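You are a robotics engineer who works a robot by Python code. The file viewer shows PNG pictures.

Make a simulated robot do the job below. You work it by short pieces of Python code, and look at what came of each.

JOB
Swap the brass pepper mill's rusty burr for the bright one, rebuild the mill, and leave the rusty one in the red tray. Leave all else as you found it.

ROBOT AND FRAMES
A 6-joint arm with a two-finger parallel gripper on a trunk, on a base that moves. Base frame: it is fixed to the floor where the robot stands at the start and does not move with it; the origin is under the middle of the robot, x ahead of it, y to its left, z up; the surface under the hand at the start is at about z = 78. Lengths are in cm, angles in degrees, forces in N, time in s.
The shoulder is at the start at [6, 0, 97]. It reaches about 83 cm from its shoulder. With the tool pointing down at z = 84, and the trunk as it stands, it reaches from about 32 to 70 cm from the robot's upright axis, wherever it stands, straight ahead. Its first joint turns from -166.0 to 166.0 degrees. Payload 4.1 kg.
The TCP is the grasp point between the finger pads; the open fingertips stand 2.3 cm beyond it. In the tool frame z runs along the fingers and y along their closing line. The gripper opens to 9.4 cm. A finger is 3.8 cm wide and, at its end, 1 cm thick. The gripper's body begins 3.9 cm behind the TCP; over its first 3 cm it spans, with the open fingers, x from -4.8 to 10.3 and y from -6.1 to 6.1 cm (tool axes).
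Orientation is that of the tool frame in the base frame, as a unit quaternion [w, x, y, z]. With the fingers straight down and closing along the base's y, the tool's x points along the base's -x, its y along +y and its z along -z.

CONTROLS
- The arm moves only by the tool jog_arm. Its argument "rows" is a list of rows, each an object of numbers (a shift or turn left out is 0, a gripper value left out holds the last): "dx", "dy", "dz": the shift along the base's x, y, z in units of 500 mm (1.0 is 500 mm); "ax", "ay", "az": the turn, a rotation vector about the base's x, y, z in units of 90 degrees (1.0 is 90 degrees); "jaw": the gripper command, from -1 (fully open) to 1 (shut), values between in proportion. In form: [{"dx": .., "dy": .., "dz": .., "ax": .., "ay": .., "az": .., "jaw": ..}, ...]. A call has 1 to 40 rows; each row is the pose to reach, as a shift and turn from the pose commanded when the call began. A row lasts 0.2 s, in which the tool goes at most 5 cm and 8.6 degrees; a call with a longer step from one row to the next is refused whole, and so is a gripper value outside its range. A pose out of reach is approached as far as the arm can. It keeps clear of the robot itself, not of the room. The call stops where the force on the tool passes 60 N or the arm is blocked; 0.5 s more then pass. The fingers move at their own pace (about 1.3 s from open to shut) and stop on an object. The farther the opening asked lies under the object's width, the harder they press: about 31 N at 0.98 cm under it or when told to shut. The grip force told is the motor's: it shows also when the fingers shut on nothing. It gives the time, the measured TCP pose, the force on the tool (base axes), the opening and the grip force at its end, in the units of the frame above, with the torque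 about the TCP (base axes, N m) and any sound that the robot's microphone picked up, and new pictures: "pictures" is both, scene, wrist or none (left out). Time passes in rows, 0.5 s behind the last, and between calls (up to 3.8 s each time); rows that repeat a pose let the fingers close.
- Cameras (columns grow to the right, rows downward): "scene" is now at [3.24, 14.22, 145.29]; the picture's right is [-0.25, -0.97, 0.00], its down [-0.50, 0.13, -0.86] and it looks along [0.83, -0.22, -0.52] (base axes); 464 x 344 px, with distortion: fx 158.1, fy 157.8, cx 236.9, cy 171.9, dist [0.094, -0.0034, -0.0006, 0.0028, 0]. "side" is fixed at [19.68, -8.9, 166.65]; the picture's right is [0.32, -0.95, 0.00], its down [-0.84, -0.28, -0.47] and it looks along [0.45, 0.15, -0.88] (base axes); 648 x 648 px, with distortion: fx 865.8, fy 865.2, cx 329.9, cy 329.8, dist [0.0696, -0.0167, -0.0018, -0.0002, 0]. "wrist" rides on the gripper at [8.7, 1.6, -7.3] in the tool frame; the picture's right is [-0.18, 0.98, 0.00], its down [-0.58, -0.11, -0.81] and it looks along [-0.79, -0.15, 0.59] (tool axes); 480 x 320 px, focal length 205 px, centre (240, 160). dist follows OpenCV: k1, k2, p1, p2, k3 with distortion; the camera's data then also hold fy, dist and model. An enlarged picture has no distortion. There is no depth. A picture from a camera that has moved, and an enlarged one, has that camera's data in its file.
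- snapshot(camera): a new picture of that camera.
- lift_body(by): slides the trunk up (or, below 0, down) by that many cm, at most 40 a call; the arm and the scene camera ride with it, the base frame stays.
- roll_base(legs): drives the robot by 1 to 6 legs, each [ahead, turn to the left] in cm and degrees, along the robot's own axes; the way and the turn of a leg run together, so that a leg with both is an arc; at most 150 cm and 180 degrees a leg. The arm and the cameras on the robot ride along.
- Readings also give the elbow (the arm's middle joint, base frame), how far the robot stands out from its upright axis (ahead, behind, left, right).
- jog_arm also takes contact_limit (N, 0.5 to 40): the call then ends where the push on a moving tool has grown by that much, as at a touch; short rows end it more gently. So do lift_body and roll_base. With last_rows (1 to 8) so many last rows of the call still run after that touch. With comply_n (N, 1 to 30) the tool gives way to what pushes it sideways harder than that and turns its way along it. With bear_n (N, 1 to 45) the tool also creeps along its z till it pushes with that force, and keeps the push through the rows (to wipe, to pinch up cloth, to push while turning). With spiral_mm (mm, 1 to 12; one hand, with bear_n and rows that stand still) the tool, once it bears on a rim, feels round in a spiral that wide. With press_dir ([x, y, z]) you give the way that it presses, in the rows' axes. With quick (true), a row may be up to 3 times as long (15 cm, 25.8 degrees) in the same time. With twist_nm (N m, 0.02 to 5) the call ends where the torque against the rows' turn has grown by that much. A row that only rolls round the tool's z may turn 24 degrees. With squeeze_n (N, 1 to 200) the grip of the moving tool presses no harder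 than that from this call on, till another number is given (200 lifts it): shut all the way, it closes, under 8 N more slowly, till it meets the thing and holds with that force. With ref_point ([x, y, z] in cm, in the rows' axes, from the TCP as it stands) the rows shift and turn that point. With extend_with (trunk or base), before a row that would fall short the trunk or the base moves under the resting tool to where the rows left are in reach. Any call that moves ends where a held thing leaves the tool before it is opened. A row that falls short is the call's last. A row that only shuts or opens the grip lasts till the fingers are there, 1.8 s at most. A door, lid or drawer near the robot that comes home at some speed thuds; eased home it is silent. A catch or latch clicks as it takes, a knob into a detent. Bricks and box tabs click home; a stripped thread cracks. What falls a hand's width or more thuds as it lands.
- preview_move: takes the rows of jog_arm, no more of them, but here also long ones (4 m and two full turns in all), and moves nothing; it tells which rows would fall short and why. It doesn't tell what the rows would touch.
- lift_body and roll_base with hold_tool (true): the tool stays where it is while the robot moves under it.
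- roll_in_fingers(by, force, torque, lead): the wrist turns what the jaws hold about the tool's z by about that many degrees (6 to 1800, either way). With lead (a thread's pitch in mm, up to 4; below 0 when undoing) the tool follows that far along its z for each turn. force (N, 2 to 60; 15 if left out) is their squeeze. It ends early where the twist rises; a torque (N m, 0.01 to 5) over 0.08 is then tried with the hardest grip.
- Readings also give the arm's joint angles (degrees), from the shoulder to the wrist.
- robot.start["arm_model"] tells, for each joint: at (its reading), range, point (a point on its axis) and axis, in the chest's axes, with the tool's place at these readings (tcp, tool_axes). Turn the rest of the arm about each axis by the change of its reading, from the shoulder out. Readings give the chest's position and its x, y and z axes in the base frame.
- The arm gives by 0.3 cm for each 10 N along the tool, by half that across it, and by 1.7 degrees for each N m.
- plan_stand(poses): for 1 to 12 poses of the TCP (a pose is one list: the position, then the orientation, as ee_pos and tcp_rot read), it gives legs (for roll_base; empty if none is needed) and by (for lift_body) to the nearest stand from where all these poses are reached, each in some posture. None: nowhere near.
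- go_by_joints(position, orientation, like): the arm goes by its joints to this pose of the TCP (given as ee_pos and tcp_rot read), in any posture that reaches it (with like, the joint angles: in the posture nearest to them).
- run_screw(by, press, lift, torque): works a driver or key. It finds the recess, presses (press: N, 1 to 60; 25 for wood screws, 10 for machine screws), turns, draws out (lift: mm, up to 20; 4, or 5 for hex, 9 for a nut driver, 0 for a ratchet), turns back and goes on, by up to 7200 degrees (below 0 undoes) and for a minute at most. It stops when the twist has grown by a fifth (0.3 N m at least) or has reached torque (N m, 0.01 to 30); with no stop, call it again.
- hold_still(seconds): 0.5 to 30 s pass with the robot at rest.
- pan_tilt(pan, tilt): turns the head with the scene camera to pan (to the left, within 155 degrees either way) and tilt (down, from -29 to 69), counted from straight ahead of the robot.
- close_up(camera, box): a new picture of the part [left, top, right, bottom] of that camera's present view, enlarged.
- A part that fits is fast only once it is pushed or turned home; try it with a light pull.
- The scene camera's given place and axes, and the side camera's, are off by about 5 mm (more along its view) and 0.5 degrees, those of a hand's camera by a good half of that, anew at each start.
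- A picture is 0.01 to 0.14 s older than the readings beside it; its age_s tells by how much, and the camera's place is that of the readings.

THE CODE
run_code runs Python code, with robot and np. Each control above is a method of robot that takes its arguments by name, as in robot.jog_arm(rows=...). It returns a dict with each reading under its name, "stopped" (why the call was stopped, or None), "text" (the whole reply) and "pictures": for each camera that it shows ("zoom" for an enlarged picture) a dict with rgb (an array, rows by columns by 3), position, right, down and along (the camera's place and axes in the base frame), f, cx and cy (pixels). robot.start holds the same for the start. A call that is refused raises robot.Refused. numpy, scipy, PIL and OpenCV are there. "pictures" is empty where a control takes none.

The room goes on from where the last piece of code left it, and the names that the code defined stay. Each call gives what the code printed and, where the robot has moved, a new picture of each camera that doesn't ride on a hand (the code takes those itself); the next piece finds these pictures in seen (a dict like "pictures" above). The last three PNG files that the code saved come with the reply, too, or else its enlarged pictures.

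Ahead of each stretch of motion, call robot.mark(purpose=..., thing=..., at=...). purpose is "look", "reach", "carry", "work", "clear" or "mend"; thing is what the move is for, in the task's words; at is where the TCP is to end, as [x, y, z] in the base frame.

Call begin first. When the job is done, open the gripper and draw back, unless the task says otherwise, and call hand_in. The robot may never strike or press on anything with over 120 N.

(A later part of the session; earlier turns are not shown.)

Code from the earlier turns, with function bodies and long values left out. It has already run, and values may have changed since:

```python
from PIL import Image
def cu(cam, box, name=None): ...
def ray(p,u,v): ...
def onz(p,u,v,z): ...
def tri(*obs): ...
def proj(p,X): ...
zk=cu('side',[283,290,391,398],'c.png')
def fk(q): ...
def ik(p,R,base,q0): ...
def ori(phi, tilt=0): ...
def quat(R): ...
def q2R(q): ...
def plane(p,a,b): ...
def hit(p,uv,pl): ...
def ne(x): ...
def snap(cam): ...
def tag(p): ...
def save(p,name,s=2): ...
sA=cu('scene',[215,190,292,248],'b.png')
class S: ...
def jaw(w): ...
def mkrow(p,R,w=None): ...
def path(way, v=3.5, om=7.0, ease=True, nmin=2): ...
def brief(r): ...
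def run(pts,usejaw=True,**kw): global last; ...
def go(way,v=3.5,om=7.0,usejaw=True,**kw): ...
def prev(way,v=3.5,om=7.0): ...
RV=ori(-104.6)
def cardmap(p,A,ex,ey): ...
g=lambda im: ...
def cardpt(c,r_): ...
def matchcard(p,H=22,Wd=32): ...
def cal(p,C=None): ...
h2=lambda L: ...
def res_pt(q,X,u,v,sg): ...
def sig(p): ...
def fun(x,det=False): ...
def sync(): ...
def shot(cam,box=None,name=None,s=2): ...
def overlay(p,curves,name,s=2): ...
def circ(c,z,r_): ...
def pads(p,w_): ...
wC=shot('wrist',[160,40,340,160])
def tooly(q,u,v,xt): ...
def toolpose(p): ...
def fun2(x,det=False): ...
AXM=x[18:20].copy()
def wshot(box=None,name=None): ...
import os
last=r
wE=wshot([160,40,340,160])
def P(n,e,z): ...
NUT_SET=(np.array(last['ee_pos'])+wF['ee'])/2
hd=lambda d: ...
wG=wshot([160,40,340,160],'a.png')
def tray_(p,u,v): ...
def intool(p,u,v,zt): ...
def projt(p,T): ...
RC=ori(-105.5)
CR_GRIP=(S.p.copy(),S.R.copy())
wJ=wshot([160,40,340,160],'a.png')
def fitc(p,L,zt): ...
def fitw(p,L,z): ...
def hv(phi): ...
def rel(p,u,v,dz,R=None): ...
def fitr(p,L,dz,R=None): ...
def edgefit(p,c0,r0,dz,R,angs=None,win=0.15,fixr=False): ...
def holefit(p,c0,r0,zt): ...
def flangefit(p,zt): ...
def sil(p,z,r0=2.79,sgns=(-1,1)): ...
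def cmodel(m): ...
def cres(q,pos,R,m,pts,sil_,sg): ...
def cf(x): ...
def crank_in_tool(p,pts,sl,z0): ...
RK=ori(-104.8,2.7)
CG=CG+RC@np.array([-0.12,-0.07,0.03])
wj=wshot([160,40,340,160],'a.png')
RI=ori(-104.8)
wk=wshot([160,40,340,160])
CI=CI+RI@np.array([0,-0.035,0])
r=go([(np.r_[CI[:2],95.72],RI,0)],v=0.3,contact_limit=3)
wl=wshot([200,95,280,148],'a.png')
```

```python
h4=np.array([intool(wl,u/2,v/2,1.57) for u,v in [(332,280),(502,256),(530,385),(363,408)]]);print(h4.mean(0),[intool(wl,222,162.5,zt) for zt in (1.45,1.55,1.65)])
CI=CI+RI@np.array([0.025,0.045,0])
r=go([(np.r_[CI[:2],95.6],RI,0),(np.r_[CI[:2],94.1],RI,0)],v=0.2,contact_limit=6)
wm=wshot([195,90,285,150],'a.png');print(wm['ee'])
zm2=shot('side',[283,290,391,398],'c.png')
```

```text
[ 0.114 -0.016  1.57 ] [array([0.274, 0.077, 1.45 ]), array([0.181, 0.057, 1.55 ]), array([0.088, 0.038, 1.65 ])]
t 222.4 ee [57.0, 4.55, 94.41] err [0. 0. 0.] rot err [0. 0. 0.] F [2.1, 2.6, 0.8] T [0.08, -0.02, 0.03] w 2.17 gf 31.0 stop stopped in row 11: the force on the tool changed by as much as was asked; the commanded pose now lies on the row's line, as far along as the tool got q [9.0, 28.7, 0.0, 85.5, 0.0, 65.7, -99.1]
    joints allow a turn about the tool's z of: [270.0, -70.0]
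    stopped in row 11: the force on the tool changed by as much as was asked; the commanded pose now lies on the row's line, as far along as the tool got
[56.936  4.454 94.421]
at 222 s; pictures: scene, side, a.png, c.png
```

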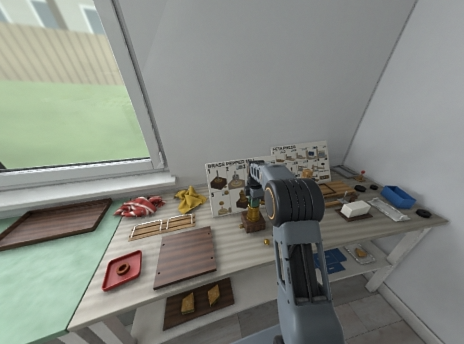

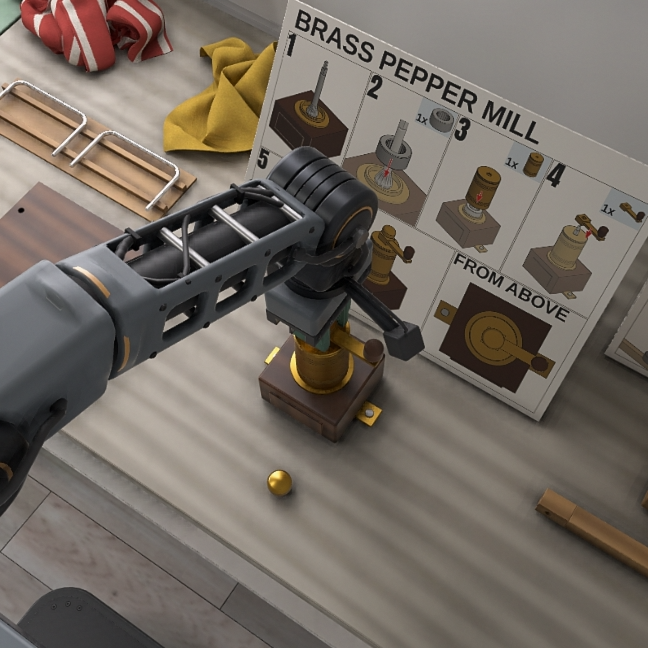

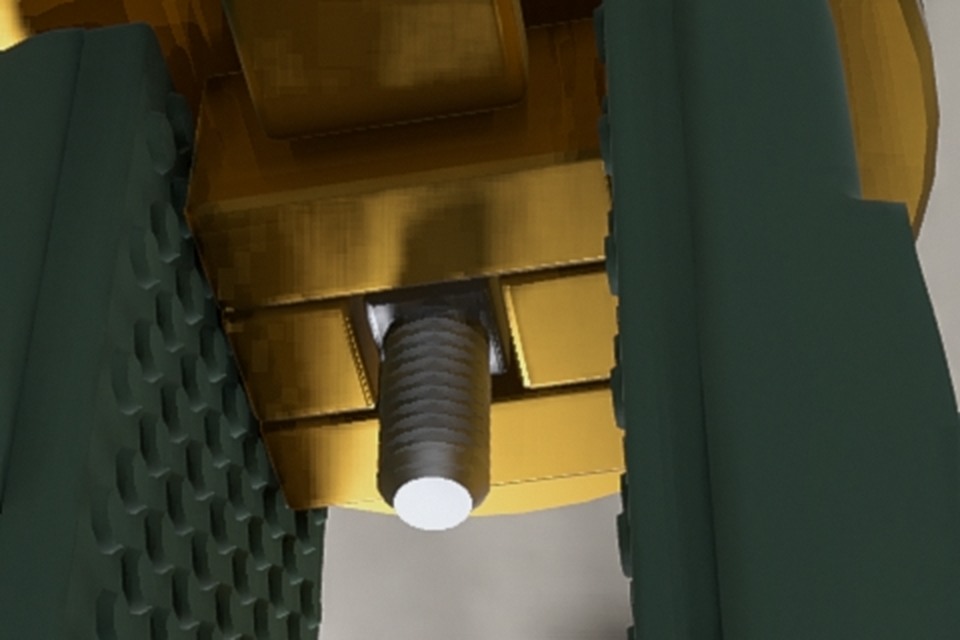

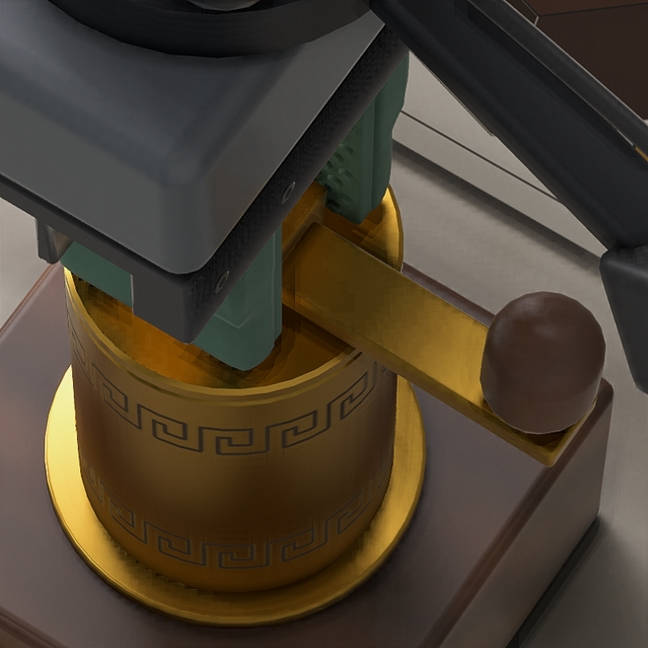

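```python
S.p=np.r_[CI[:2],94.48];S.R=RI
robot.mark(purpose='clear',thing="pepper mill's crank",at=[float(CI[0]),float(CI[1]),97.2])
run([(S.p.copy(),RI,3.3)]*3)
NGp=np.r_[NUT_SET[:2],80.58]
robot.mark(purpose='reach',thing="pepper mill's knob nut",at=list(map(float,NGp)))
go([(np.r_[CI[:2],97.2],RV,3.4),(P(49.5,17.7,98),RV,3.6),(P(42.8,16.2,91),RV,3.6),(NGp+[0,0,2.4],RV,3.6)],v=3.3)
wn=wshot([160,20,340,140],'a.png');print(wn['ee'])
zn=shot('side',[283,290,391,398],'c.png')
```

```text
t 223.5 ee [56.94, 4.48, 94.43] err [-0.04 -0.06 -0.05] rot err [0.1 0.1 0.3] F [-0.7, 0.0, 0.7] T [-0.01, -0.02, 0.03] w 3.29 gf 0.1 stop None q [9.1, 28.7, 0.0, 85.6, 0.0, 65.7, -99.2]
    mean force: [0.7, 0.64, 0.12]
    joints allow a turn about the tool's z of: [270.0, -70.0]
t 225.9 ee [44.74, 4.98, 82.93] err [ 0.11 -0.   -0.05] rot err [0.  0.  0.1] F [0.0, -0.3, 0.4] T [0.0, -0.02, 0.0] w 3.54 gf 0.1 stop None q [15.7, 22.2, 0.0, 118.8, 0.0, 39.0, -105.9]
    joints allow a turn about the tool's z of: [270.0, -60.0]
[44.552  4.909 82.948]
at 226 s; pictures: scene, side, a.png, c.png
```

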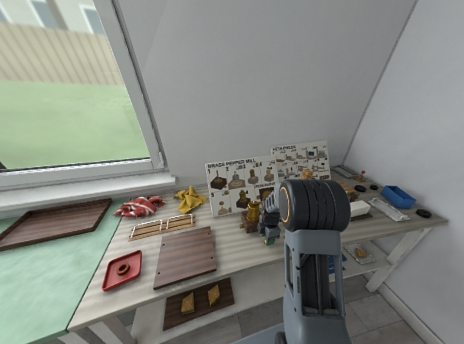

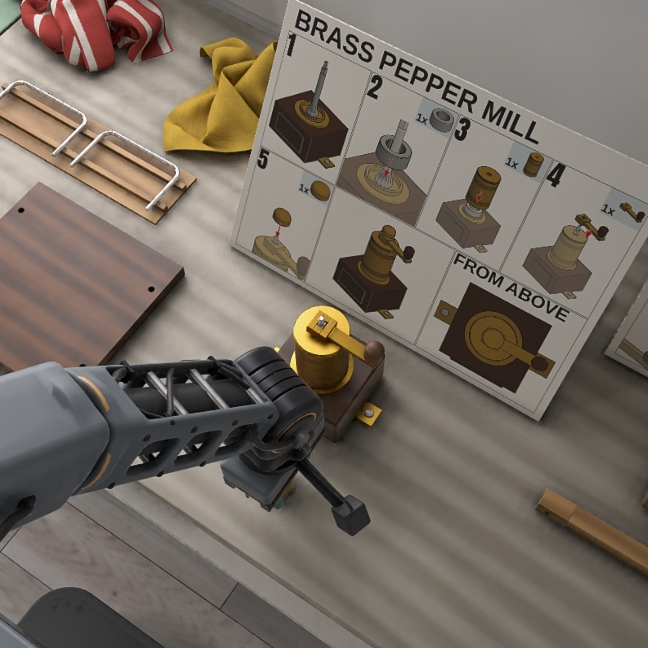

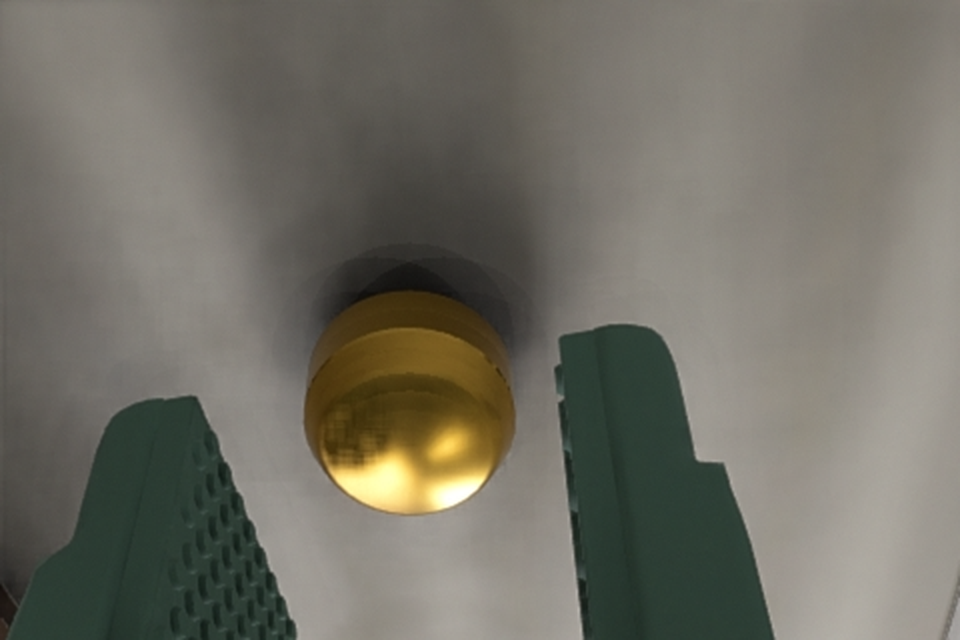

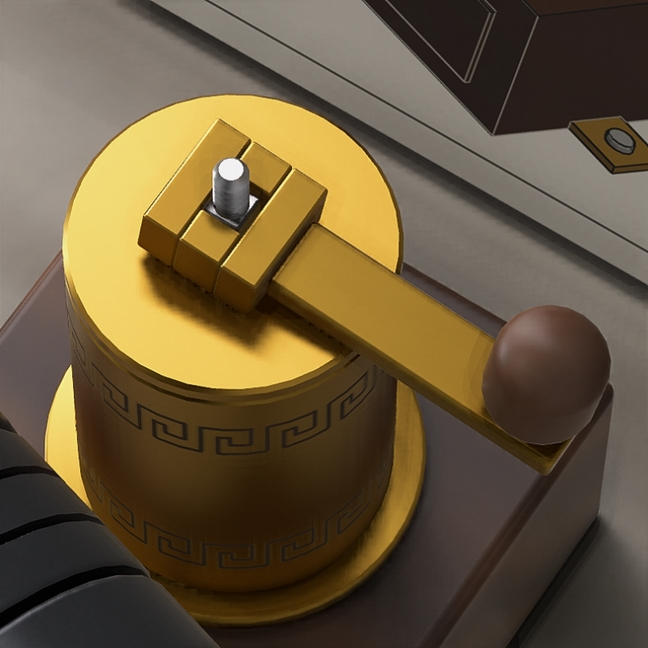

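```python
def nutfit(p,zt,c0=(0,0)):
    a=np.arange(-75,76,3)
    return edgefit(p,c0,1.29,-zt,ori(0),a,win=0.2,fixr=True)
print('wC',nutfit(wC,1.45),'wG',nutfit(wG,1.33),'wE',nutfit(wE,1.33))
print('now',nutfit(wn,3.83))
a0=nutfit(wG,1.33)[0];a1=nutfit(wn,3.83)[0]
d=np.clip(np.r_[a1[:2]-a0[:2],0],-.2,.2);print(d)
NGp=NGp+RV@d*0.8
r=go([(NGp+[0,0,1.0],RV,3.5),(NGp,RV,3.4)],v=0.6,contact_limit=4)
if r['stopped']: S.p=np.r_[NGp[:2],last['ee_pos'][2]+0.05];S.R=RV
run([(S.p.copy(),RV,0.0)]*2)
wo=wshot([160,40,340,160],'a.png');print(wo['ee'],nutfit(wo,1.42))
```

```text
wC (array([ 0.005, -0.086,  1.29 ]), 31, 47) wG (array([-0.039,  0.008,  1.29 ]), 32, 46) wE (array([-0.018, -0.016,  1.29 ]), 23, 48)
now (array([ 0.009, -0.016,  1.29 ]), 49, 51)
[ 0.048 -0.024  0.   ]
t 227.9 ee [44.65, 4.84, 80.59] err [ 0.01 -0.1   0.01] rot err [0.1 0.1 0.1] F [1.0, 0.3, -0.4] T [0.0, -0.04, 0.01] w 3.34 gf 0.0 stop None q [15.8, 25.6, 0.0, 119.1, 0.0, 35.3, -106.0]
    joints allow a turn about the tool's z of: [280.0, -60.0]
t 228.9 ee [44.66, 4.84, 80.59] err [ 0.02 -0.1   0.01] rot err [0.1 0.1 0.1] F [-0.4, 0.2, -0.4] T [0.03, -0.02, 0.0] w 2.52 gf 31.4 stop None q [15.8, 25.6, 0.0, 119.1, 0.0, 35.3, -106.0]
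    mean force: [0.21, 0.09, 0.07]
    joints allow a turn about the tool's z of: [280.0, -60.0]
[44.655  4.819 80.521] (array([-0.149, -0.003,  1.29 ]), 29, 47)
at 229 s; pictures: scene, side, a.png
```

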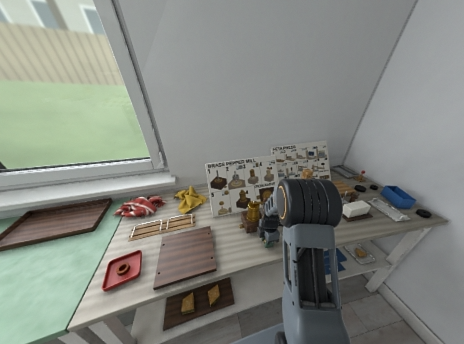

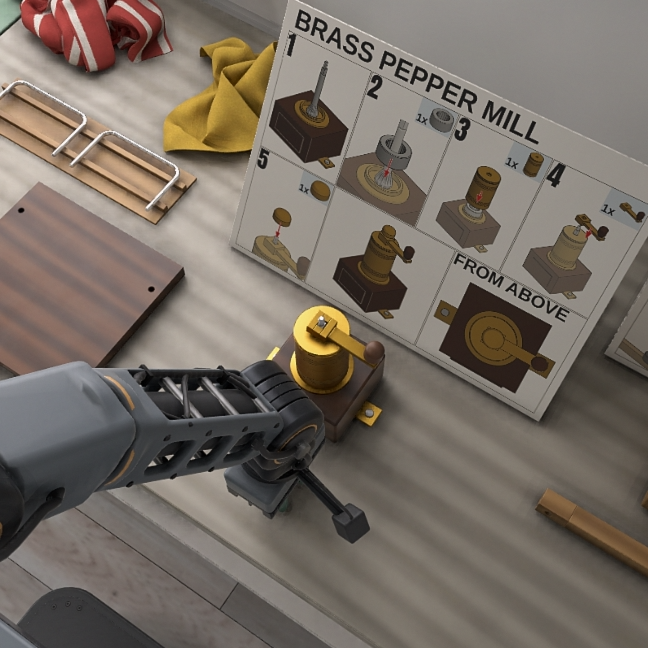

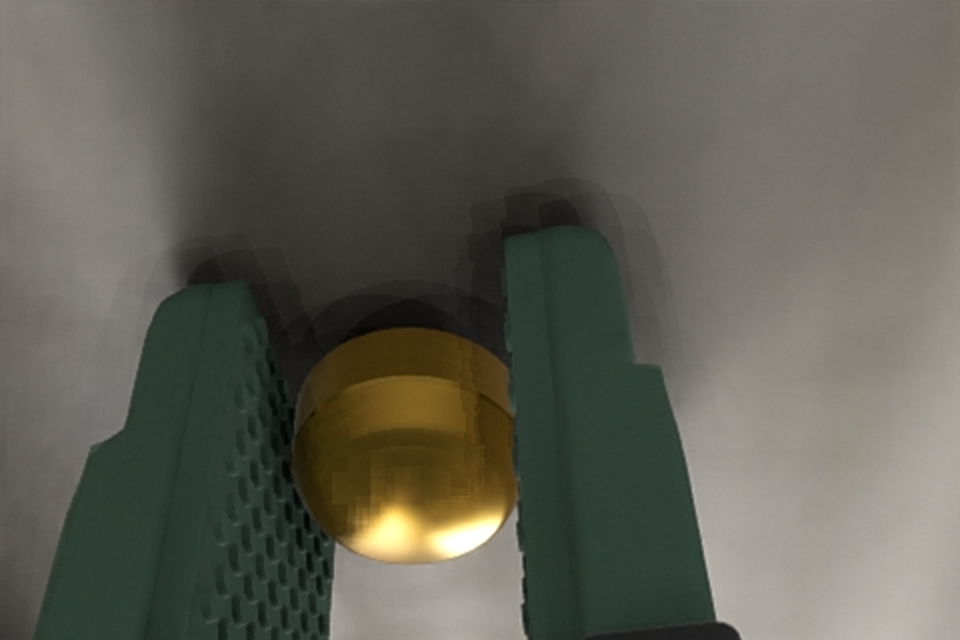

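```python
NI=np.array([56.93,4.31,97.1])
robot.mark(purpose='carry',thing="pepper mill's knob nut",at=[56.93,4.31,96.0])
go([(NGp+[0,0,5],RV,0),(P(44.5,16.5,95),RV,0),(P(50.5,18,98.6),RV,0),(NI,RV,0)],v=3.3)
wp=wshot([170,50,320,150],'a.png');print(wp['ee'])
sp=shot('scene',[232,185,275,218],'b.png')
zp=shot('side',[283,280,391,388],'c.png')
```

```text
t 231.4 ee [57.06, 4.19, 96.94] err [ 0.13 -0.12 -0.16] rot err [0.1 0.1 0.1] F [-0.5, 0.9, -0.9] T [0.0, -0.01, -0.01] w 2.52 gf 31.2 stop None q [9.3, 27.4, 0.0, 83.1, 0.0, 69.5, -99.5]
    joints allow a turn about the tool's z of: [270.0, -70.0]
[56.941  4.291 97.027]
at 231 s; pictures: scene, side, a.png, b.png, c.png
```

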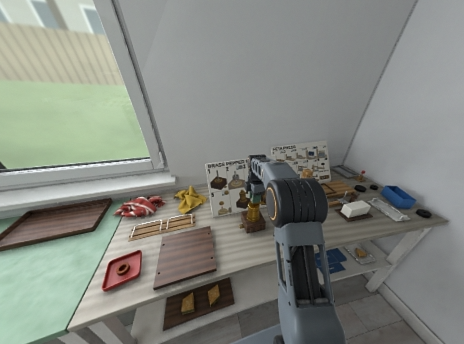

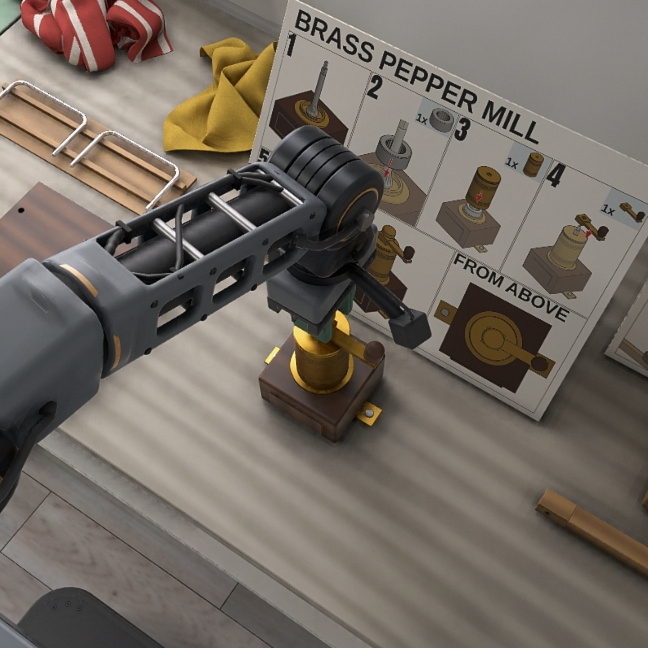

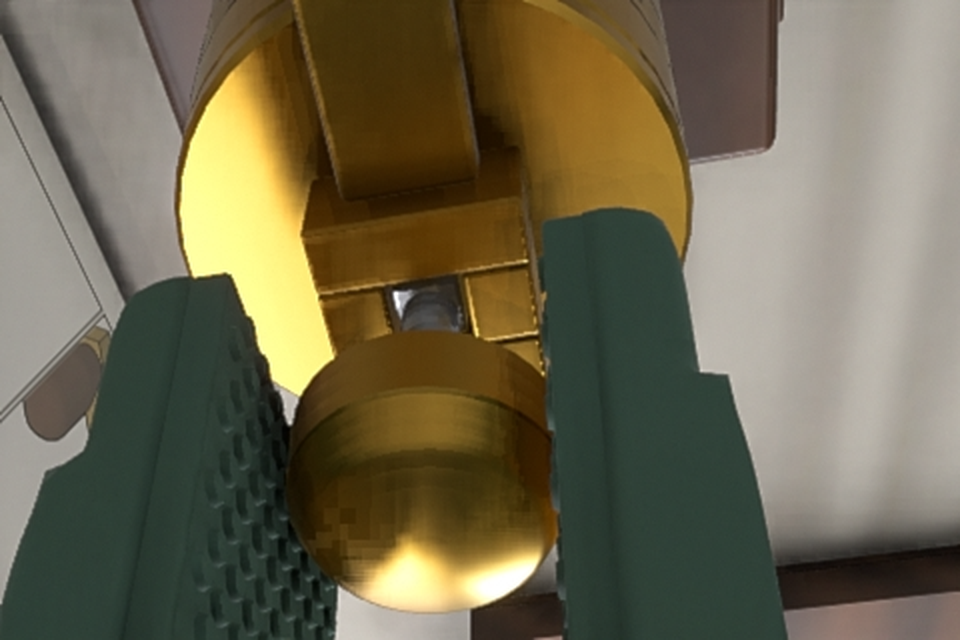

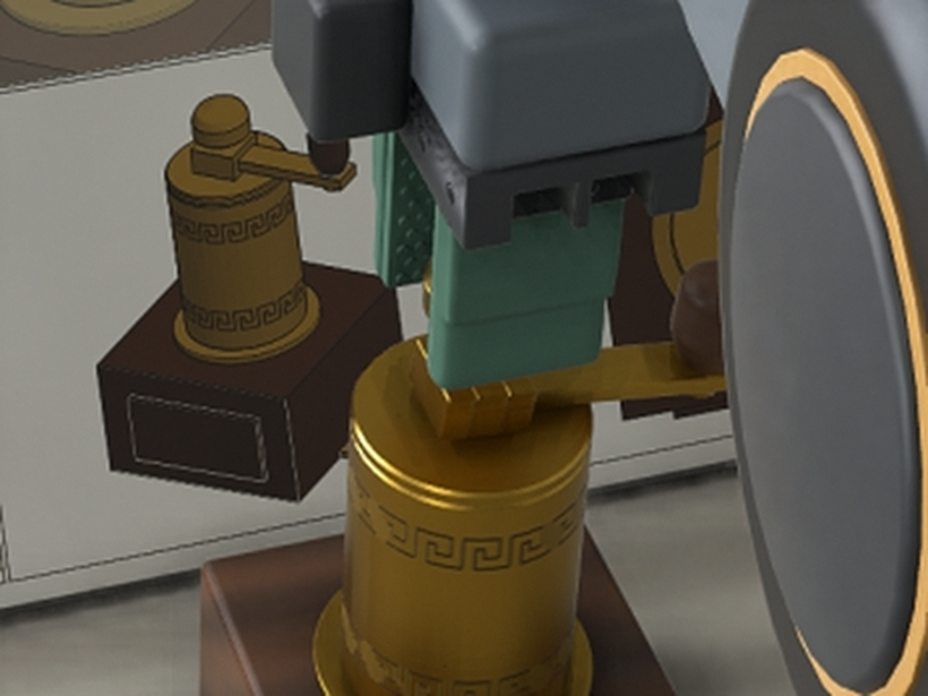

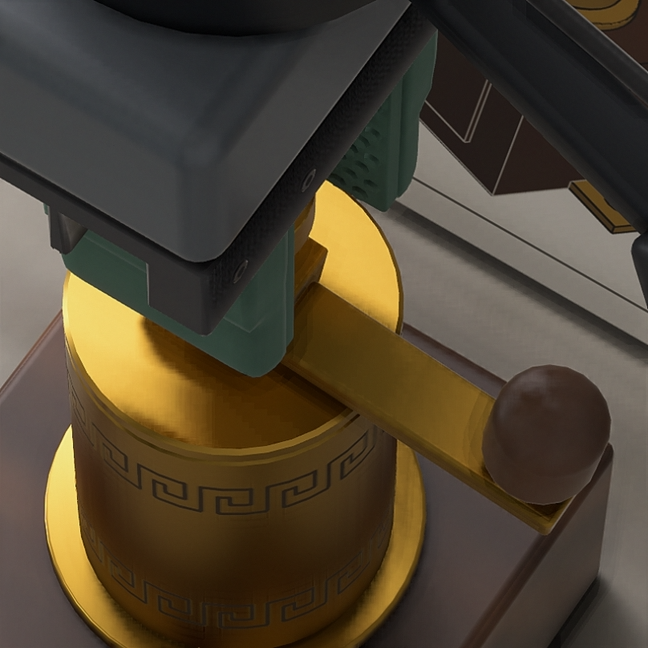

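```python
zr=97.02
sqf=intool(wp,421/2,285.5/2,zr-92.8);print('square front mid',sqf, 'ref',intool(wm,(368+489)/4,(301+285)/4,94.45-92.8),'ref tip',intool(wm,433/2,503/2,94.45-94.15))
for zt in (1.33,1.4): print('nut',edgefit(wp,(-.1,0),1.29,-zt,ori(0),np.arange(-70,71,3),win=0.15,fixr=True))
for z in (95.2,95.4,95.6): print(z,sil(zp,z,1.3,(1,))[0])
for z in (93.7,93.9,94.1): print('ref',z,sil(zk,z,1.3)[0])
for z in (95.2,95.4,95.6): print('scene',z,sil(sp,z,1.3,(-1,)))
for z in (93.7,93.9,94.1): print('scene ref',z,sil(sA,z,1.3)[0])
print(sil(sp,95,1.3)[1]@RV)
```

```text
square front mid [ 0.097 -0.079  4.22 ] ref [0.44  0.001 1.65 ] ref tip [0.266 0.016 0.3  ]
nut (array([-0.082,  0.01 ,  1.29 ]), 17, 44)
nut (array([-0.181, -0.061,  1.29 ]), 25, 44)
95.2 [1.33]
95.4 [1.375]
95.6 [1.455]
ref 93.7 [-1.32  1.28]
ref 93.9 [-1.3   1.28]
ref 94.1 [-1.31   1.275]
scene 95.2 (array([-1.225]), array([-0.606, -0.795,  0.   ]))
scene 95.4 (array([-1.095]), array([-0.606, -0.795,  0.   ]))
scene 95.6 (array([-1.24]), array([-0.606, -0.795,  0.   ]))
scene ref 93.7 [-1.155  1.3  ]
scene ref 93.9 [-1.6  1.3]
scene ref 94.1 [-1.565  1.275]
[0.923 0.386 0.   ]
at 231 s; pictures: none, as the robot has not moved
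```

```python
NI=NI+RV@np.array([-0.09,-0.07,0])
r=go([(np.r_[NI[:2],96.85],RV,0),(np.r_[NI[:2],95.5],RV,0)],v=0.15,contact_limit=4)
wq=wshot([170,50,320,150],'a.png');print(wq['ee'])
zq=shot('side',[283,280,391,388],'c.png')
```

```text
t 234.3 ee [56.96, 4.3, 95.86] err [0. 0. 0.] rot err [0. 0. 0.] F [0.6, -0.4, 0.5] T [0.05, 0.04, 0.02] w 2.52 gf 31.3 stop stopped in row 12: the force on the tool changed by as much as was asked; the commanded pose now lies on the row's line, as far along as the tool got q [9.2, 28.0, 0.0, 84.1, 0.0, 67.9, -99.4]
    joints allow a turn about the tool's z of: [270.0, -70.0]
    stopped in row 12: the force on the tool changed by as much as was asked; the commanded pose now lies on the row's line, as far along as the tool got
[56.975  4.288 95.859]
at 234 s; pictures: scene, side, a.png, c.png
```

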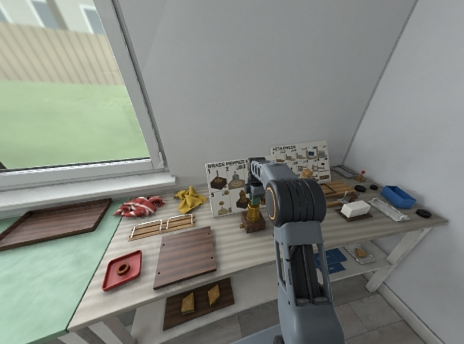

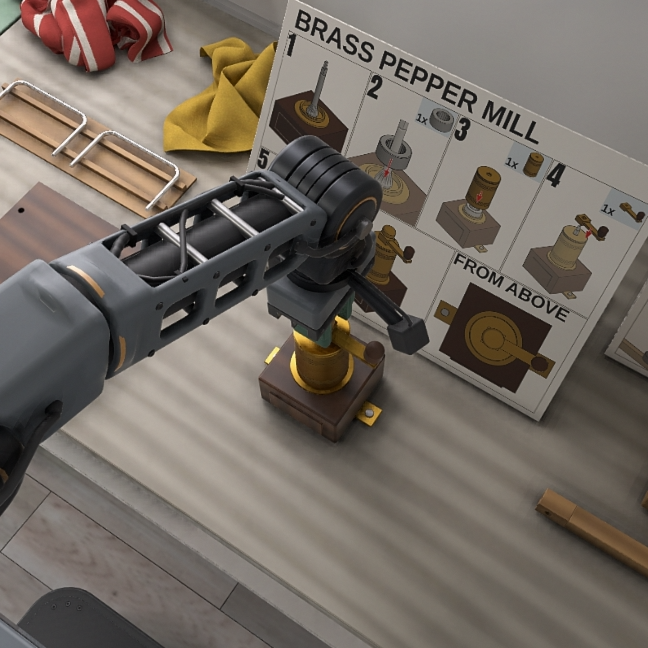

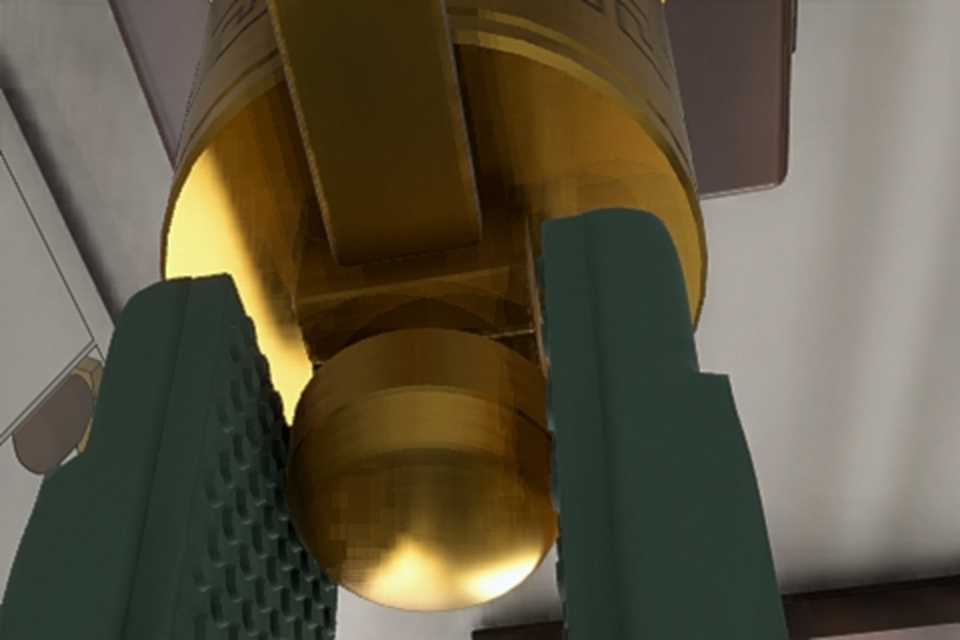

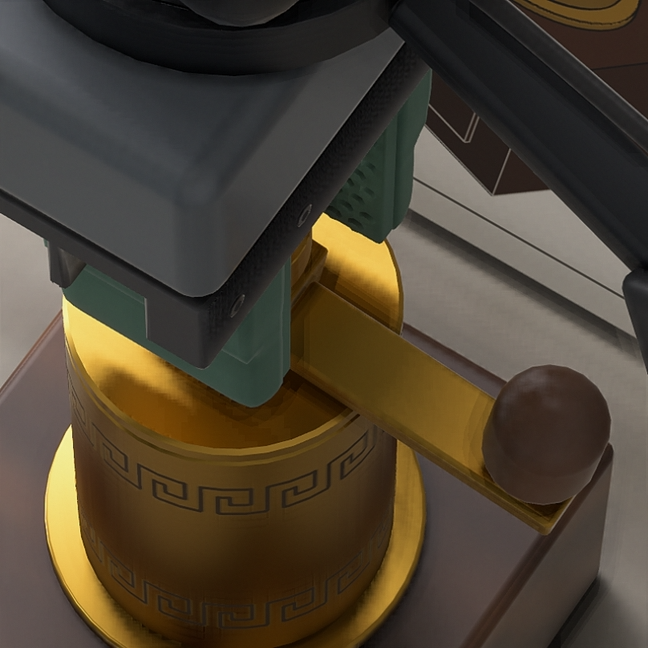

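```python
S.p=np.r_[NI[:2],95.88];S.R=RV
robot.mark(purpose='work',thing="pepper mill's knob nut",at=[57.0,4.45,95.55])
off=RV@np.array([-0.1,0,0])
rows=[dict(az=-8.0*k/90) for k in range(1,31)]
r=robot.jog_arm(rows=rows,ref_point=[float(v) for v in off],bear_n=4,twist_nm=0.25);last=r
print(r['text'])
wr=wshot([170,50,320,150],'a.png');print(wr['ee'],hd(wr['R'][:,0]))
sr=shot('scene',[232,185,275,218],'b.png')
zr_=shot('side',[283,290,391,398],'c.png')
```

```text
time_s: 240.8
ee_pos: [57.07, 4.47, 95.88]
tcp_rot: [0.0, 0.991, 0.133, 0.0]
wrist_force: [-3.5, 0.9, 2.3]
ft_torque: [0.05, -0.03, 0.0]
grip_width: 2.52
grip_force: 30.9
joint angles: [9.0, 28.3, 0.0, 83.9, 0.0, 67.8, 141.0]
elbow: [27.26, 17.36, 122.81]
joints allow a turn about the tool's z of: [30.0, -310.0]
trunk travel left (down, up): [-40.0, 19.0]
robot x, y, heading: [5.02, 26.41, -14.9]
stands out: [67.1, 26.1, 27.3, 26.8]
chest position: [4.92, 26.3, 97.07]
chest axes: [[0.9673, -0.2536, 0.0005], [0.2536, 0.9673, -0.0001], [-0.0004, 0.0002, 1.0]]
head pan, tilt: [-14.6, 31.1]
[57.154  4.358 95.918] 15.327206116526389
at 241 s; pictures: scene, side, a.png, b.png, c.png
```

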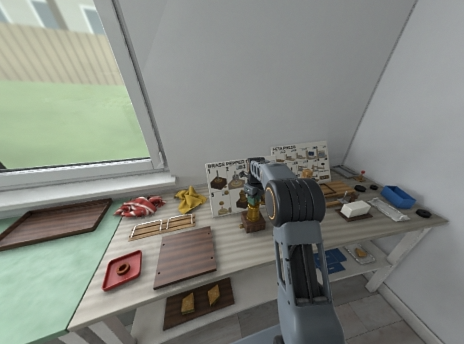

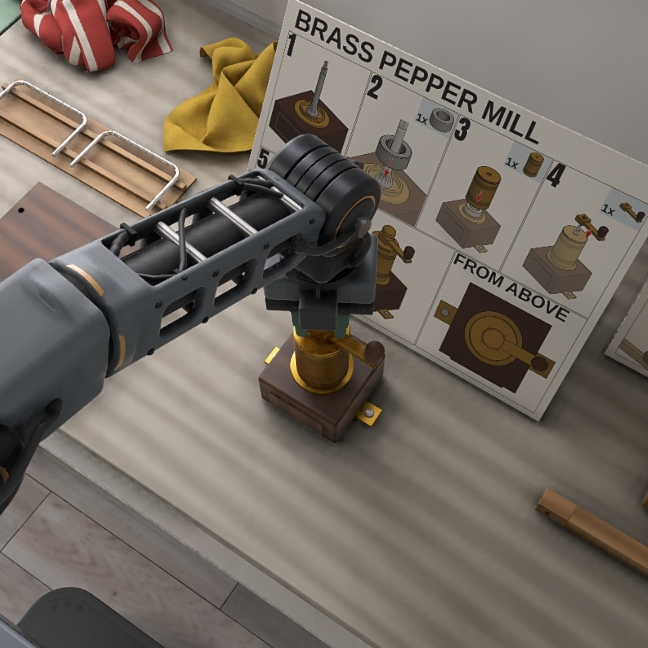

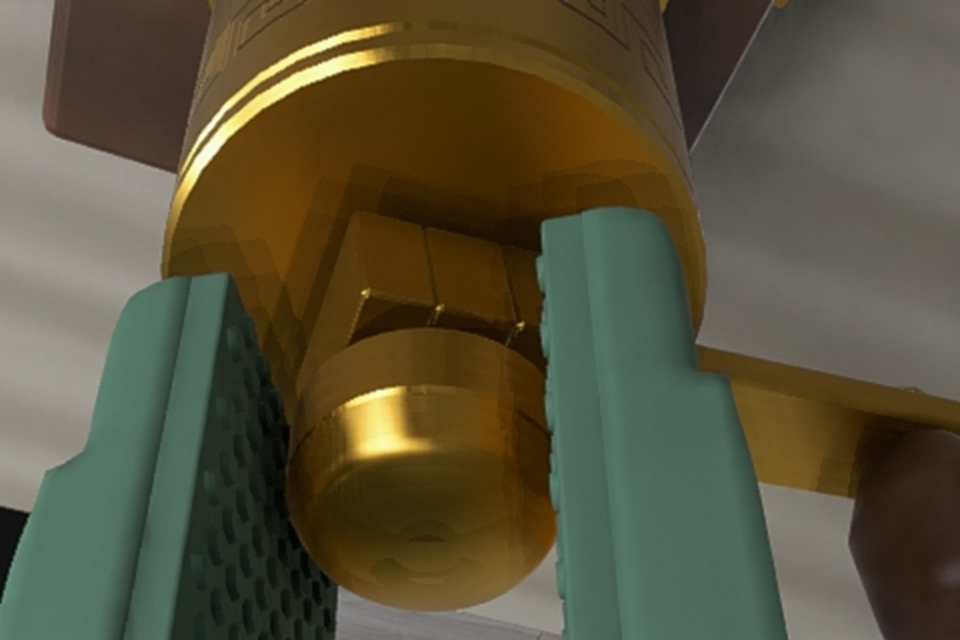

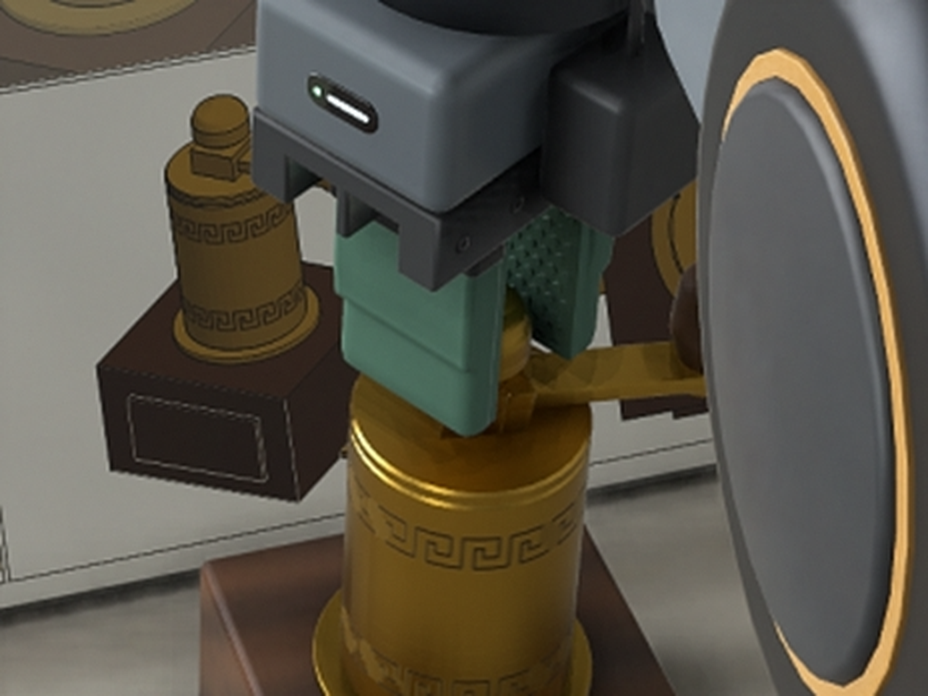

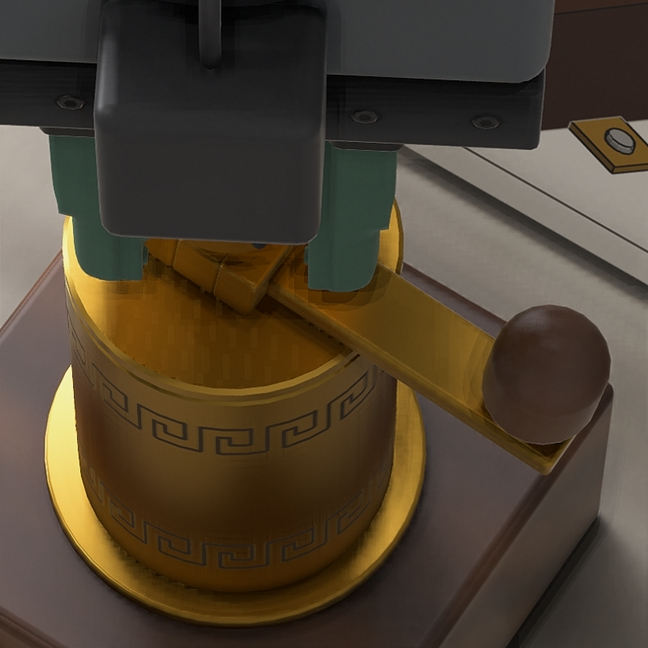

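```python
S.p=np.array([57.1,4.43,95.88]);S.R=ori(15.3);S.w=2.5
run([(S.p.copy(),S.R,3.4)]*2)
tg=np.array([56.98,4.42,95.88])
pts=[(S.p+(tg-S.p)*min(1,k/2),ori(15.3+150*f),3.4) for k,f in enumerate([0.05,0.1,0.155],1)]
pts+=[(tg,ori(15.3+150*f),3.4) for f in (0.29,0.44,0.59,0.74,0.87,0.96,1.0)]
run(pts)
ws=wshot([160,40,340,160],'a.png');print(ws['ee'])
zs=shot('side',[283,290,391,398])
def nutcmp(p,name):
    cv=[(circ(AXM,94.16,1.28),(255,0,0)),(circ(AXM,93.44,1.3),(255,0,0))]
    overlay(zk,cv,'t1.png');overlay(p,cv,'t2.png')
    a=np.array(Image.open('t1.png'))[130:730,200:800];b=np.array(Image.open('t2.png'))[130:730,200:800]
    os.remove('t1.png');os.remove('t2.png');Image.fromarray(np.hstack([a,b])).save(name)
nutcmp(zs,'c.png')
```

```text
t 242.2 ee [57.07, 4.47, 95.87] err [-0.03  0.04 -0.01] rot err [-0.1 -0.  -0. ] F [0.9, 0.4, 0.0] T [-0.02, 0.0, 0.01] w 3.4 gf 0.0 stop None q [9.0, 28.2, 0.0, 84.0, 0.0, 67.8, 141.0]
    mean force: [-0.38, -0.18, 0.05]
    joints allow a turn about the tool's z of: [30.0, -310.0]
t 244.6 ee [56.98, 4.46, 95.56] err [ 0.    0.04 -0.32] rot err [ 0.2 -0.1  0.4] F [-0.2, 0.9, -0.7] T [0.02, 0.0, -0.03] w 3.4 gf 0.0 stop None q [9.2, 28.2, 0.0, 84.3, 0.3, 67.4, -9.6]
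    joints allow a turn about the tool's z of: [180.0, -160.0]
[57.037  4.318 95.7  ]
at 245 s; pictures: scene, side, a.png, c.png
```

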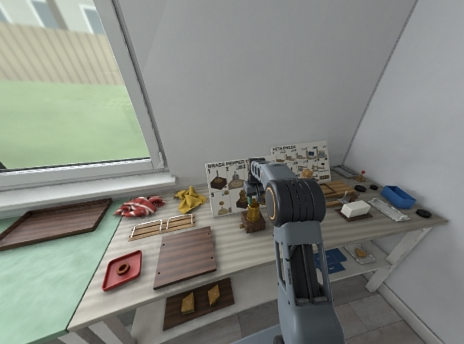

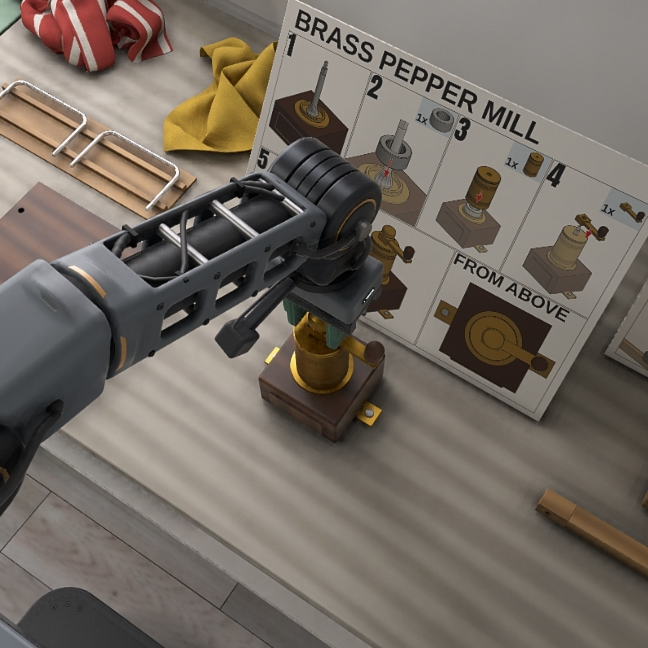

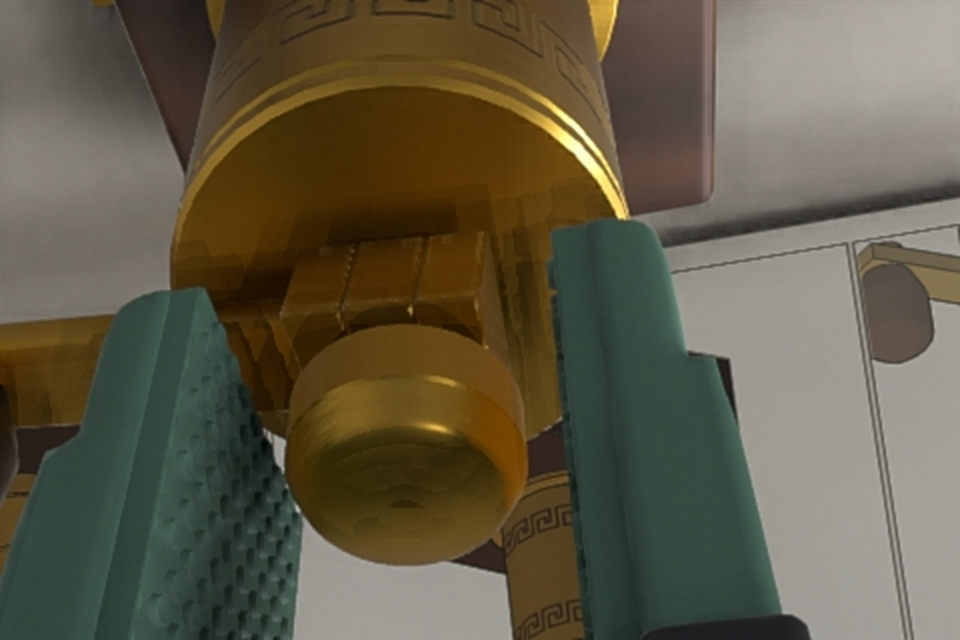

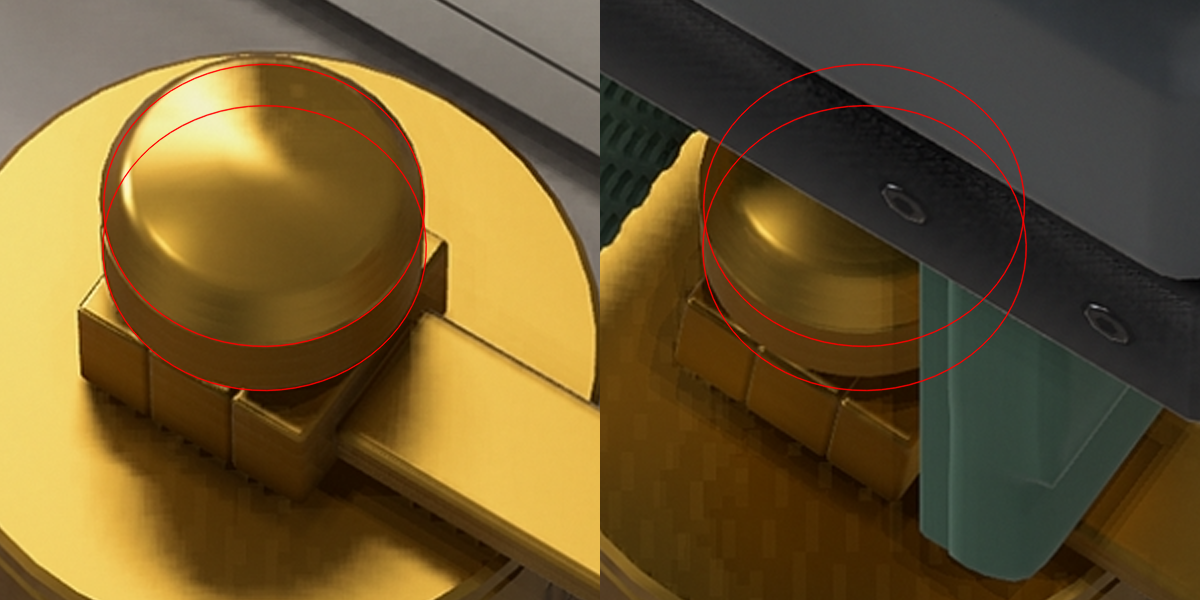

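```python
run([(S.p+[0,0,0.24],S.R,3.4)])
r=robot.roll_in_fingers(by=1200,force=15,lead=1.0);last=r
print(r['text'])
wt=wshot([160,40,340,160],'a.png');print(wt['ee'],hd(wt['R'][:,0]))
st_=shot('scene',[232,185,275,218],'b.png')
zt=shot('side',[283,290,391,398],'c.png')
```

```text
t 245.1 ee [57.12, 4.3, 95.74] err [ 0.14 -0.12 -0.38] rot err [ 0.1 -0.2 -0. ] F [0.2, 0.7, 0.1] T [-0.01, -0.01, -0.02] w 3.4 gf 0.1 stop None q [9.2, 28.1, 0.0, 84.1, 0.2, 67.7, -9.4]
    joints allow a turn about the tool's z of: [180.0, -160.0]
time_s: 308.5
ee_pos: [56.98, 4.33, 95.67]
tcp_rot: [-0.001, 0.616, 0.788, 0.001]
wrist_force: [0.2, -1.0, 0.8]
mean force: [-0.25, -0.36, -0.02]
ft_torque: [-0.01, 0.0, 0.01]
grip_width: 3.96
grip_force: 0.1
joint angles: [9.2, 28.1, 0.0, 84.4, 0.2, 67.5, 52.1]
elbow: [27.02, 17.41, 122.84]
trunk travel left (down, up): [-40.0, 19.0]
robot x, y, heading: [5.02, 26.41, -14.9]
stands out: [61.3, 26.1, 27.3, 26.8]
chest position: [4.96, 26.29, 97.07]
chest axes: [[0.9673, -0.2536, 0.0], [0.2536, 0.9673, 0.0], [0.0, 0.0, 1.0]]
head pan, tilt: [-14.6, 31.1]
fingers rolled: 901.0
strokes: 8
stopped: it turns too hard, or the strokes slip, at about 0.34 N m
[56.967  4.308 95.673] 104.03636786264747
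at 309 s; pictures: scene, side, a.png, b.png, c.png
```

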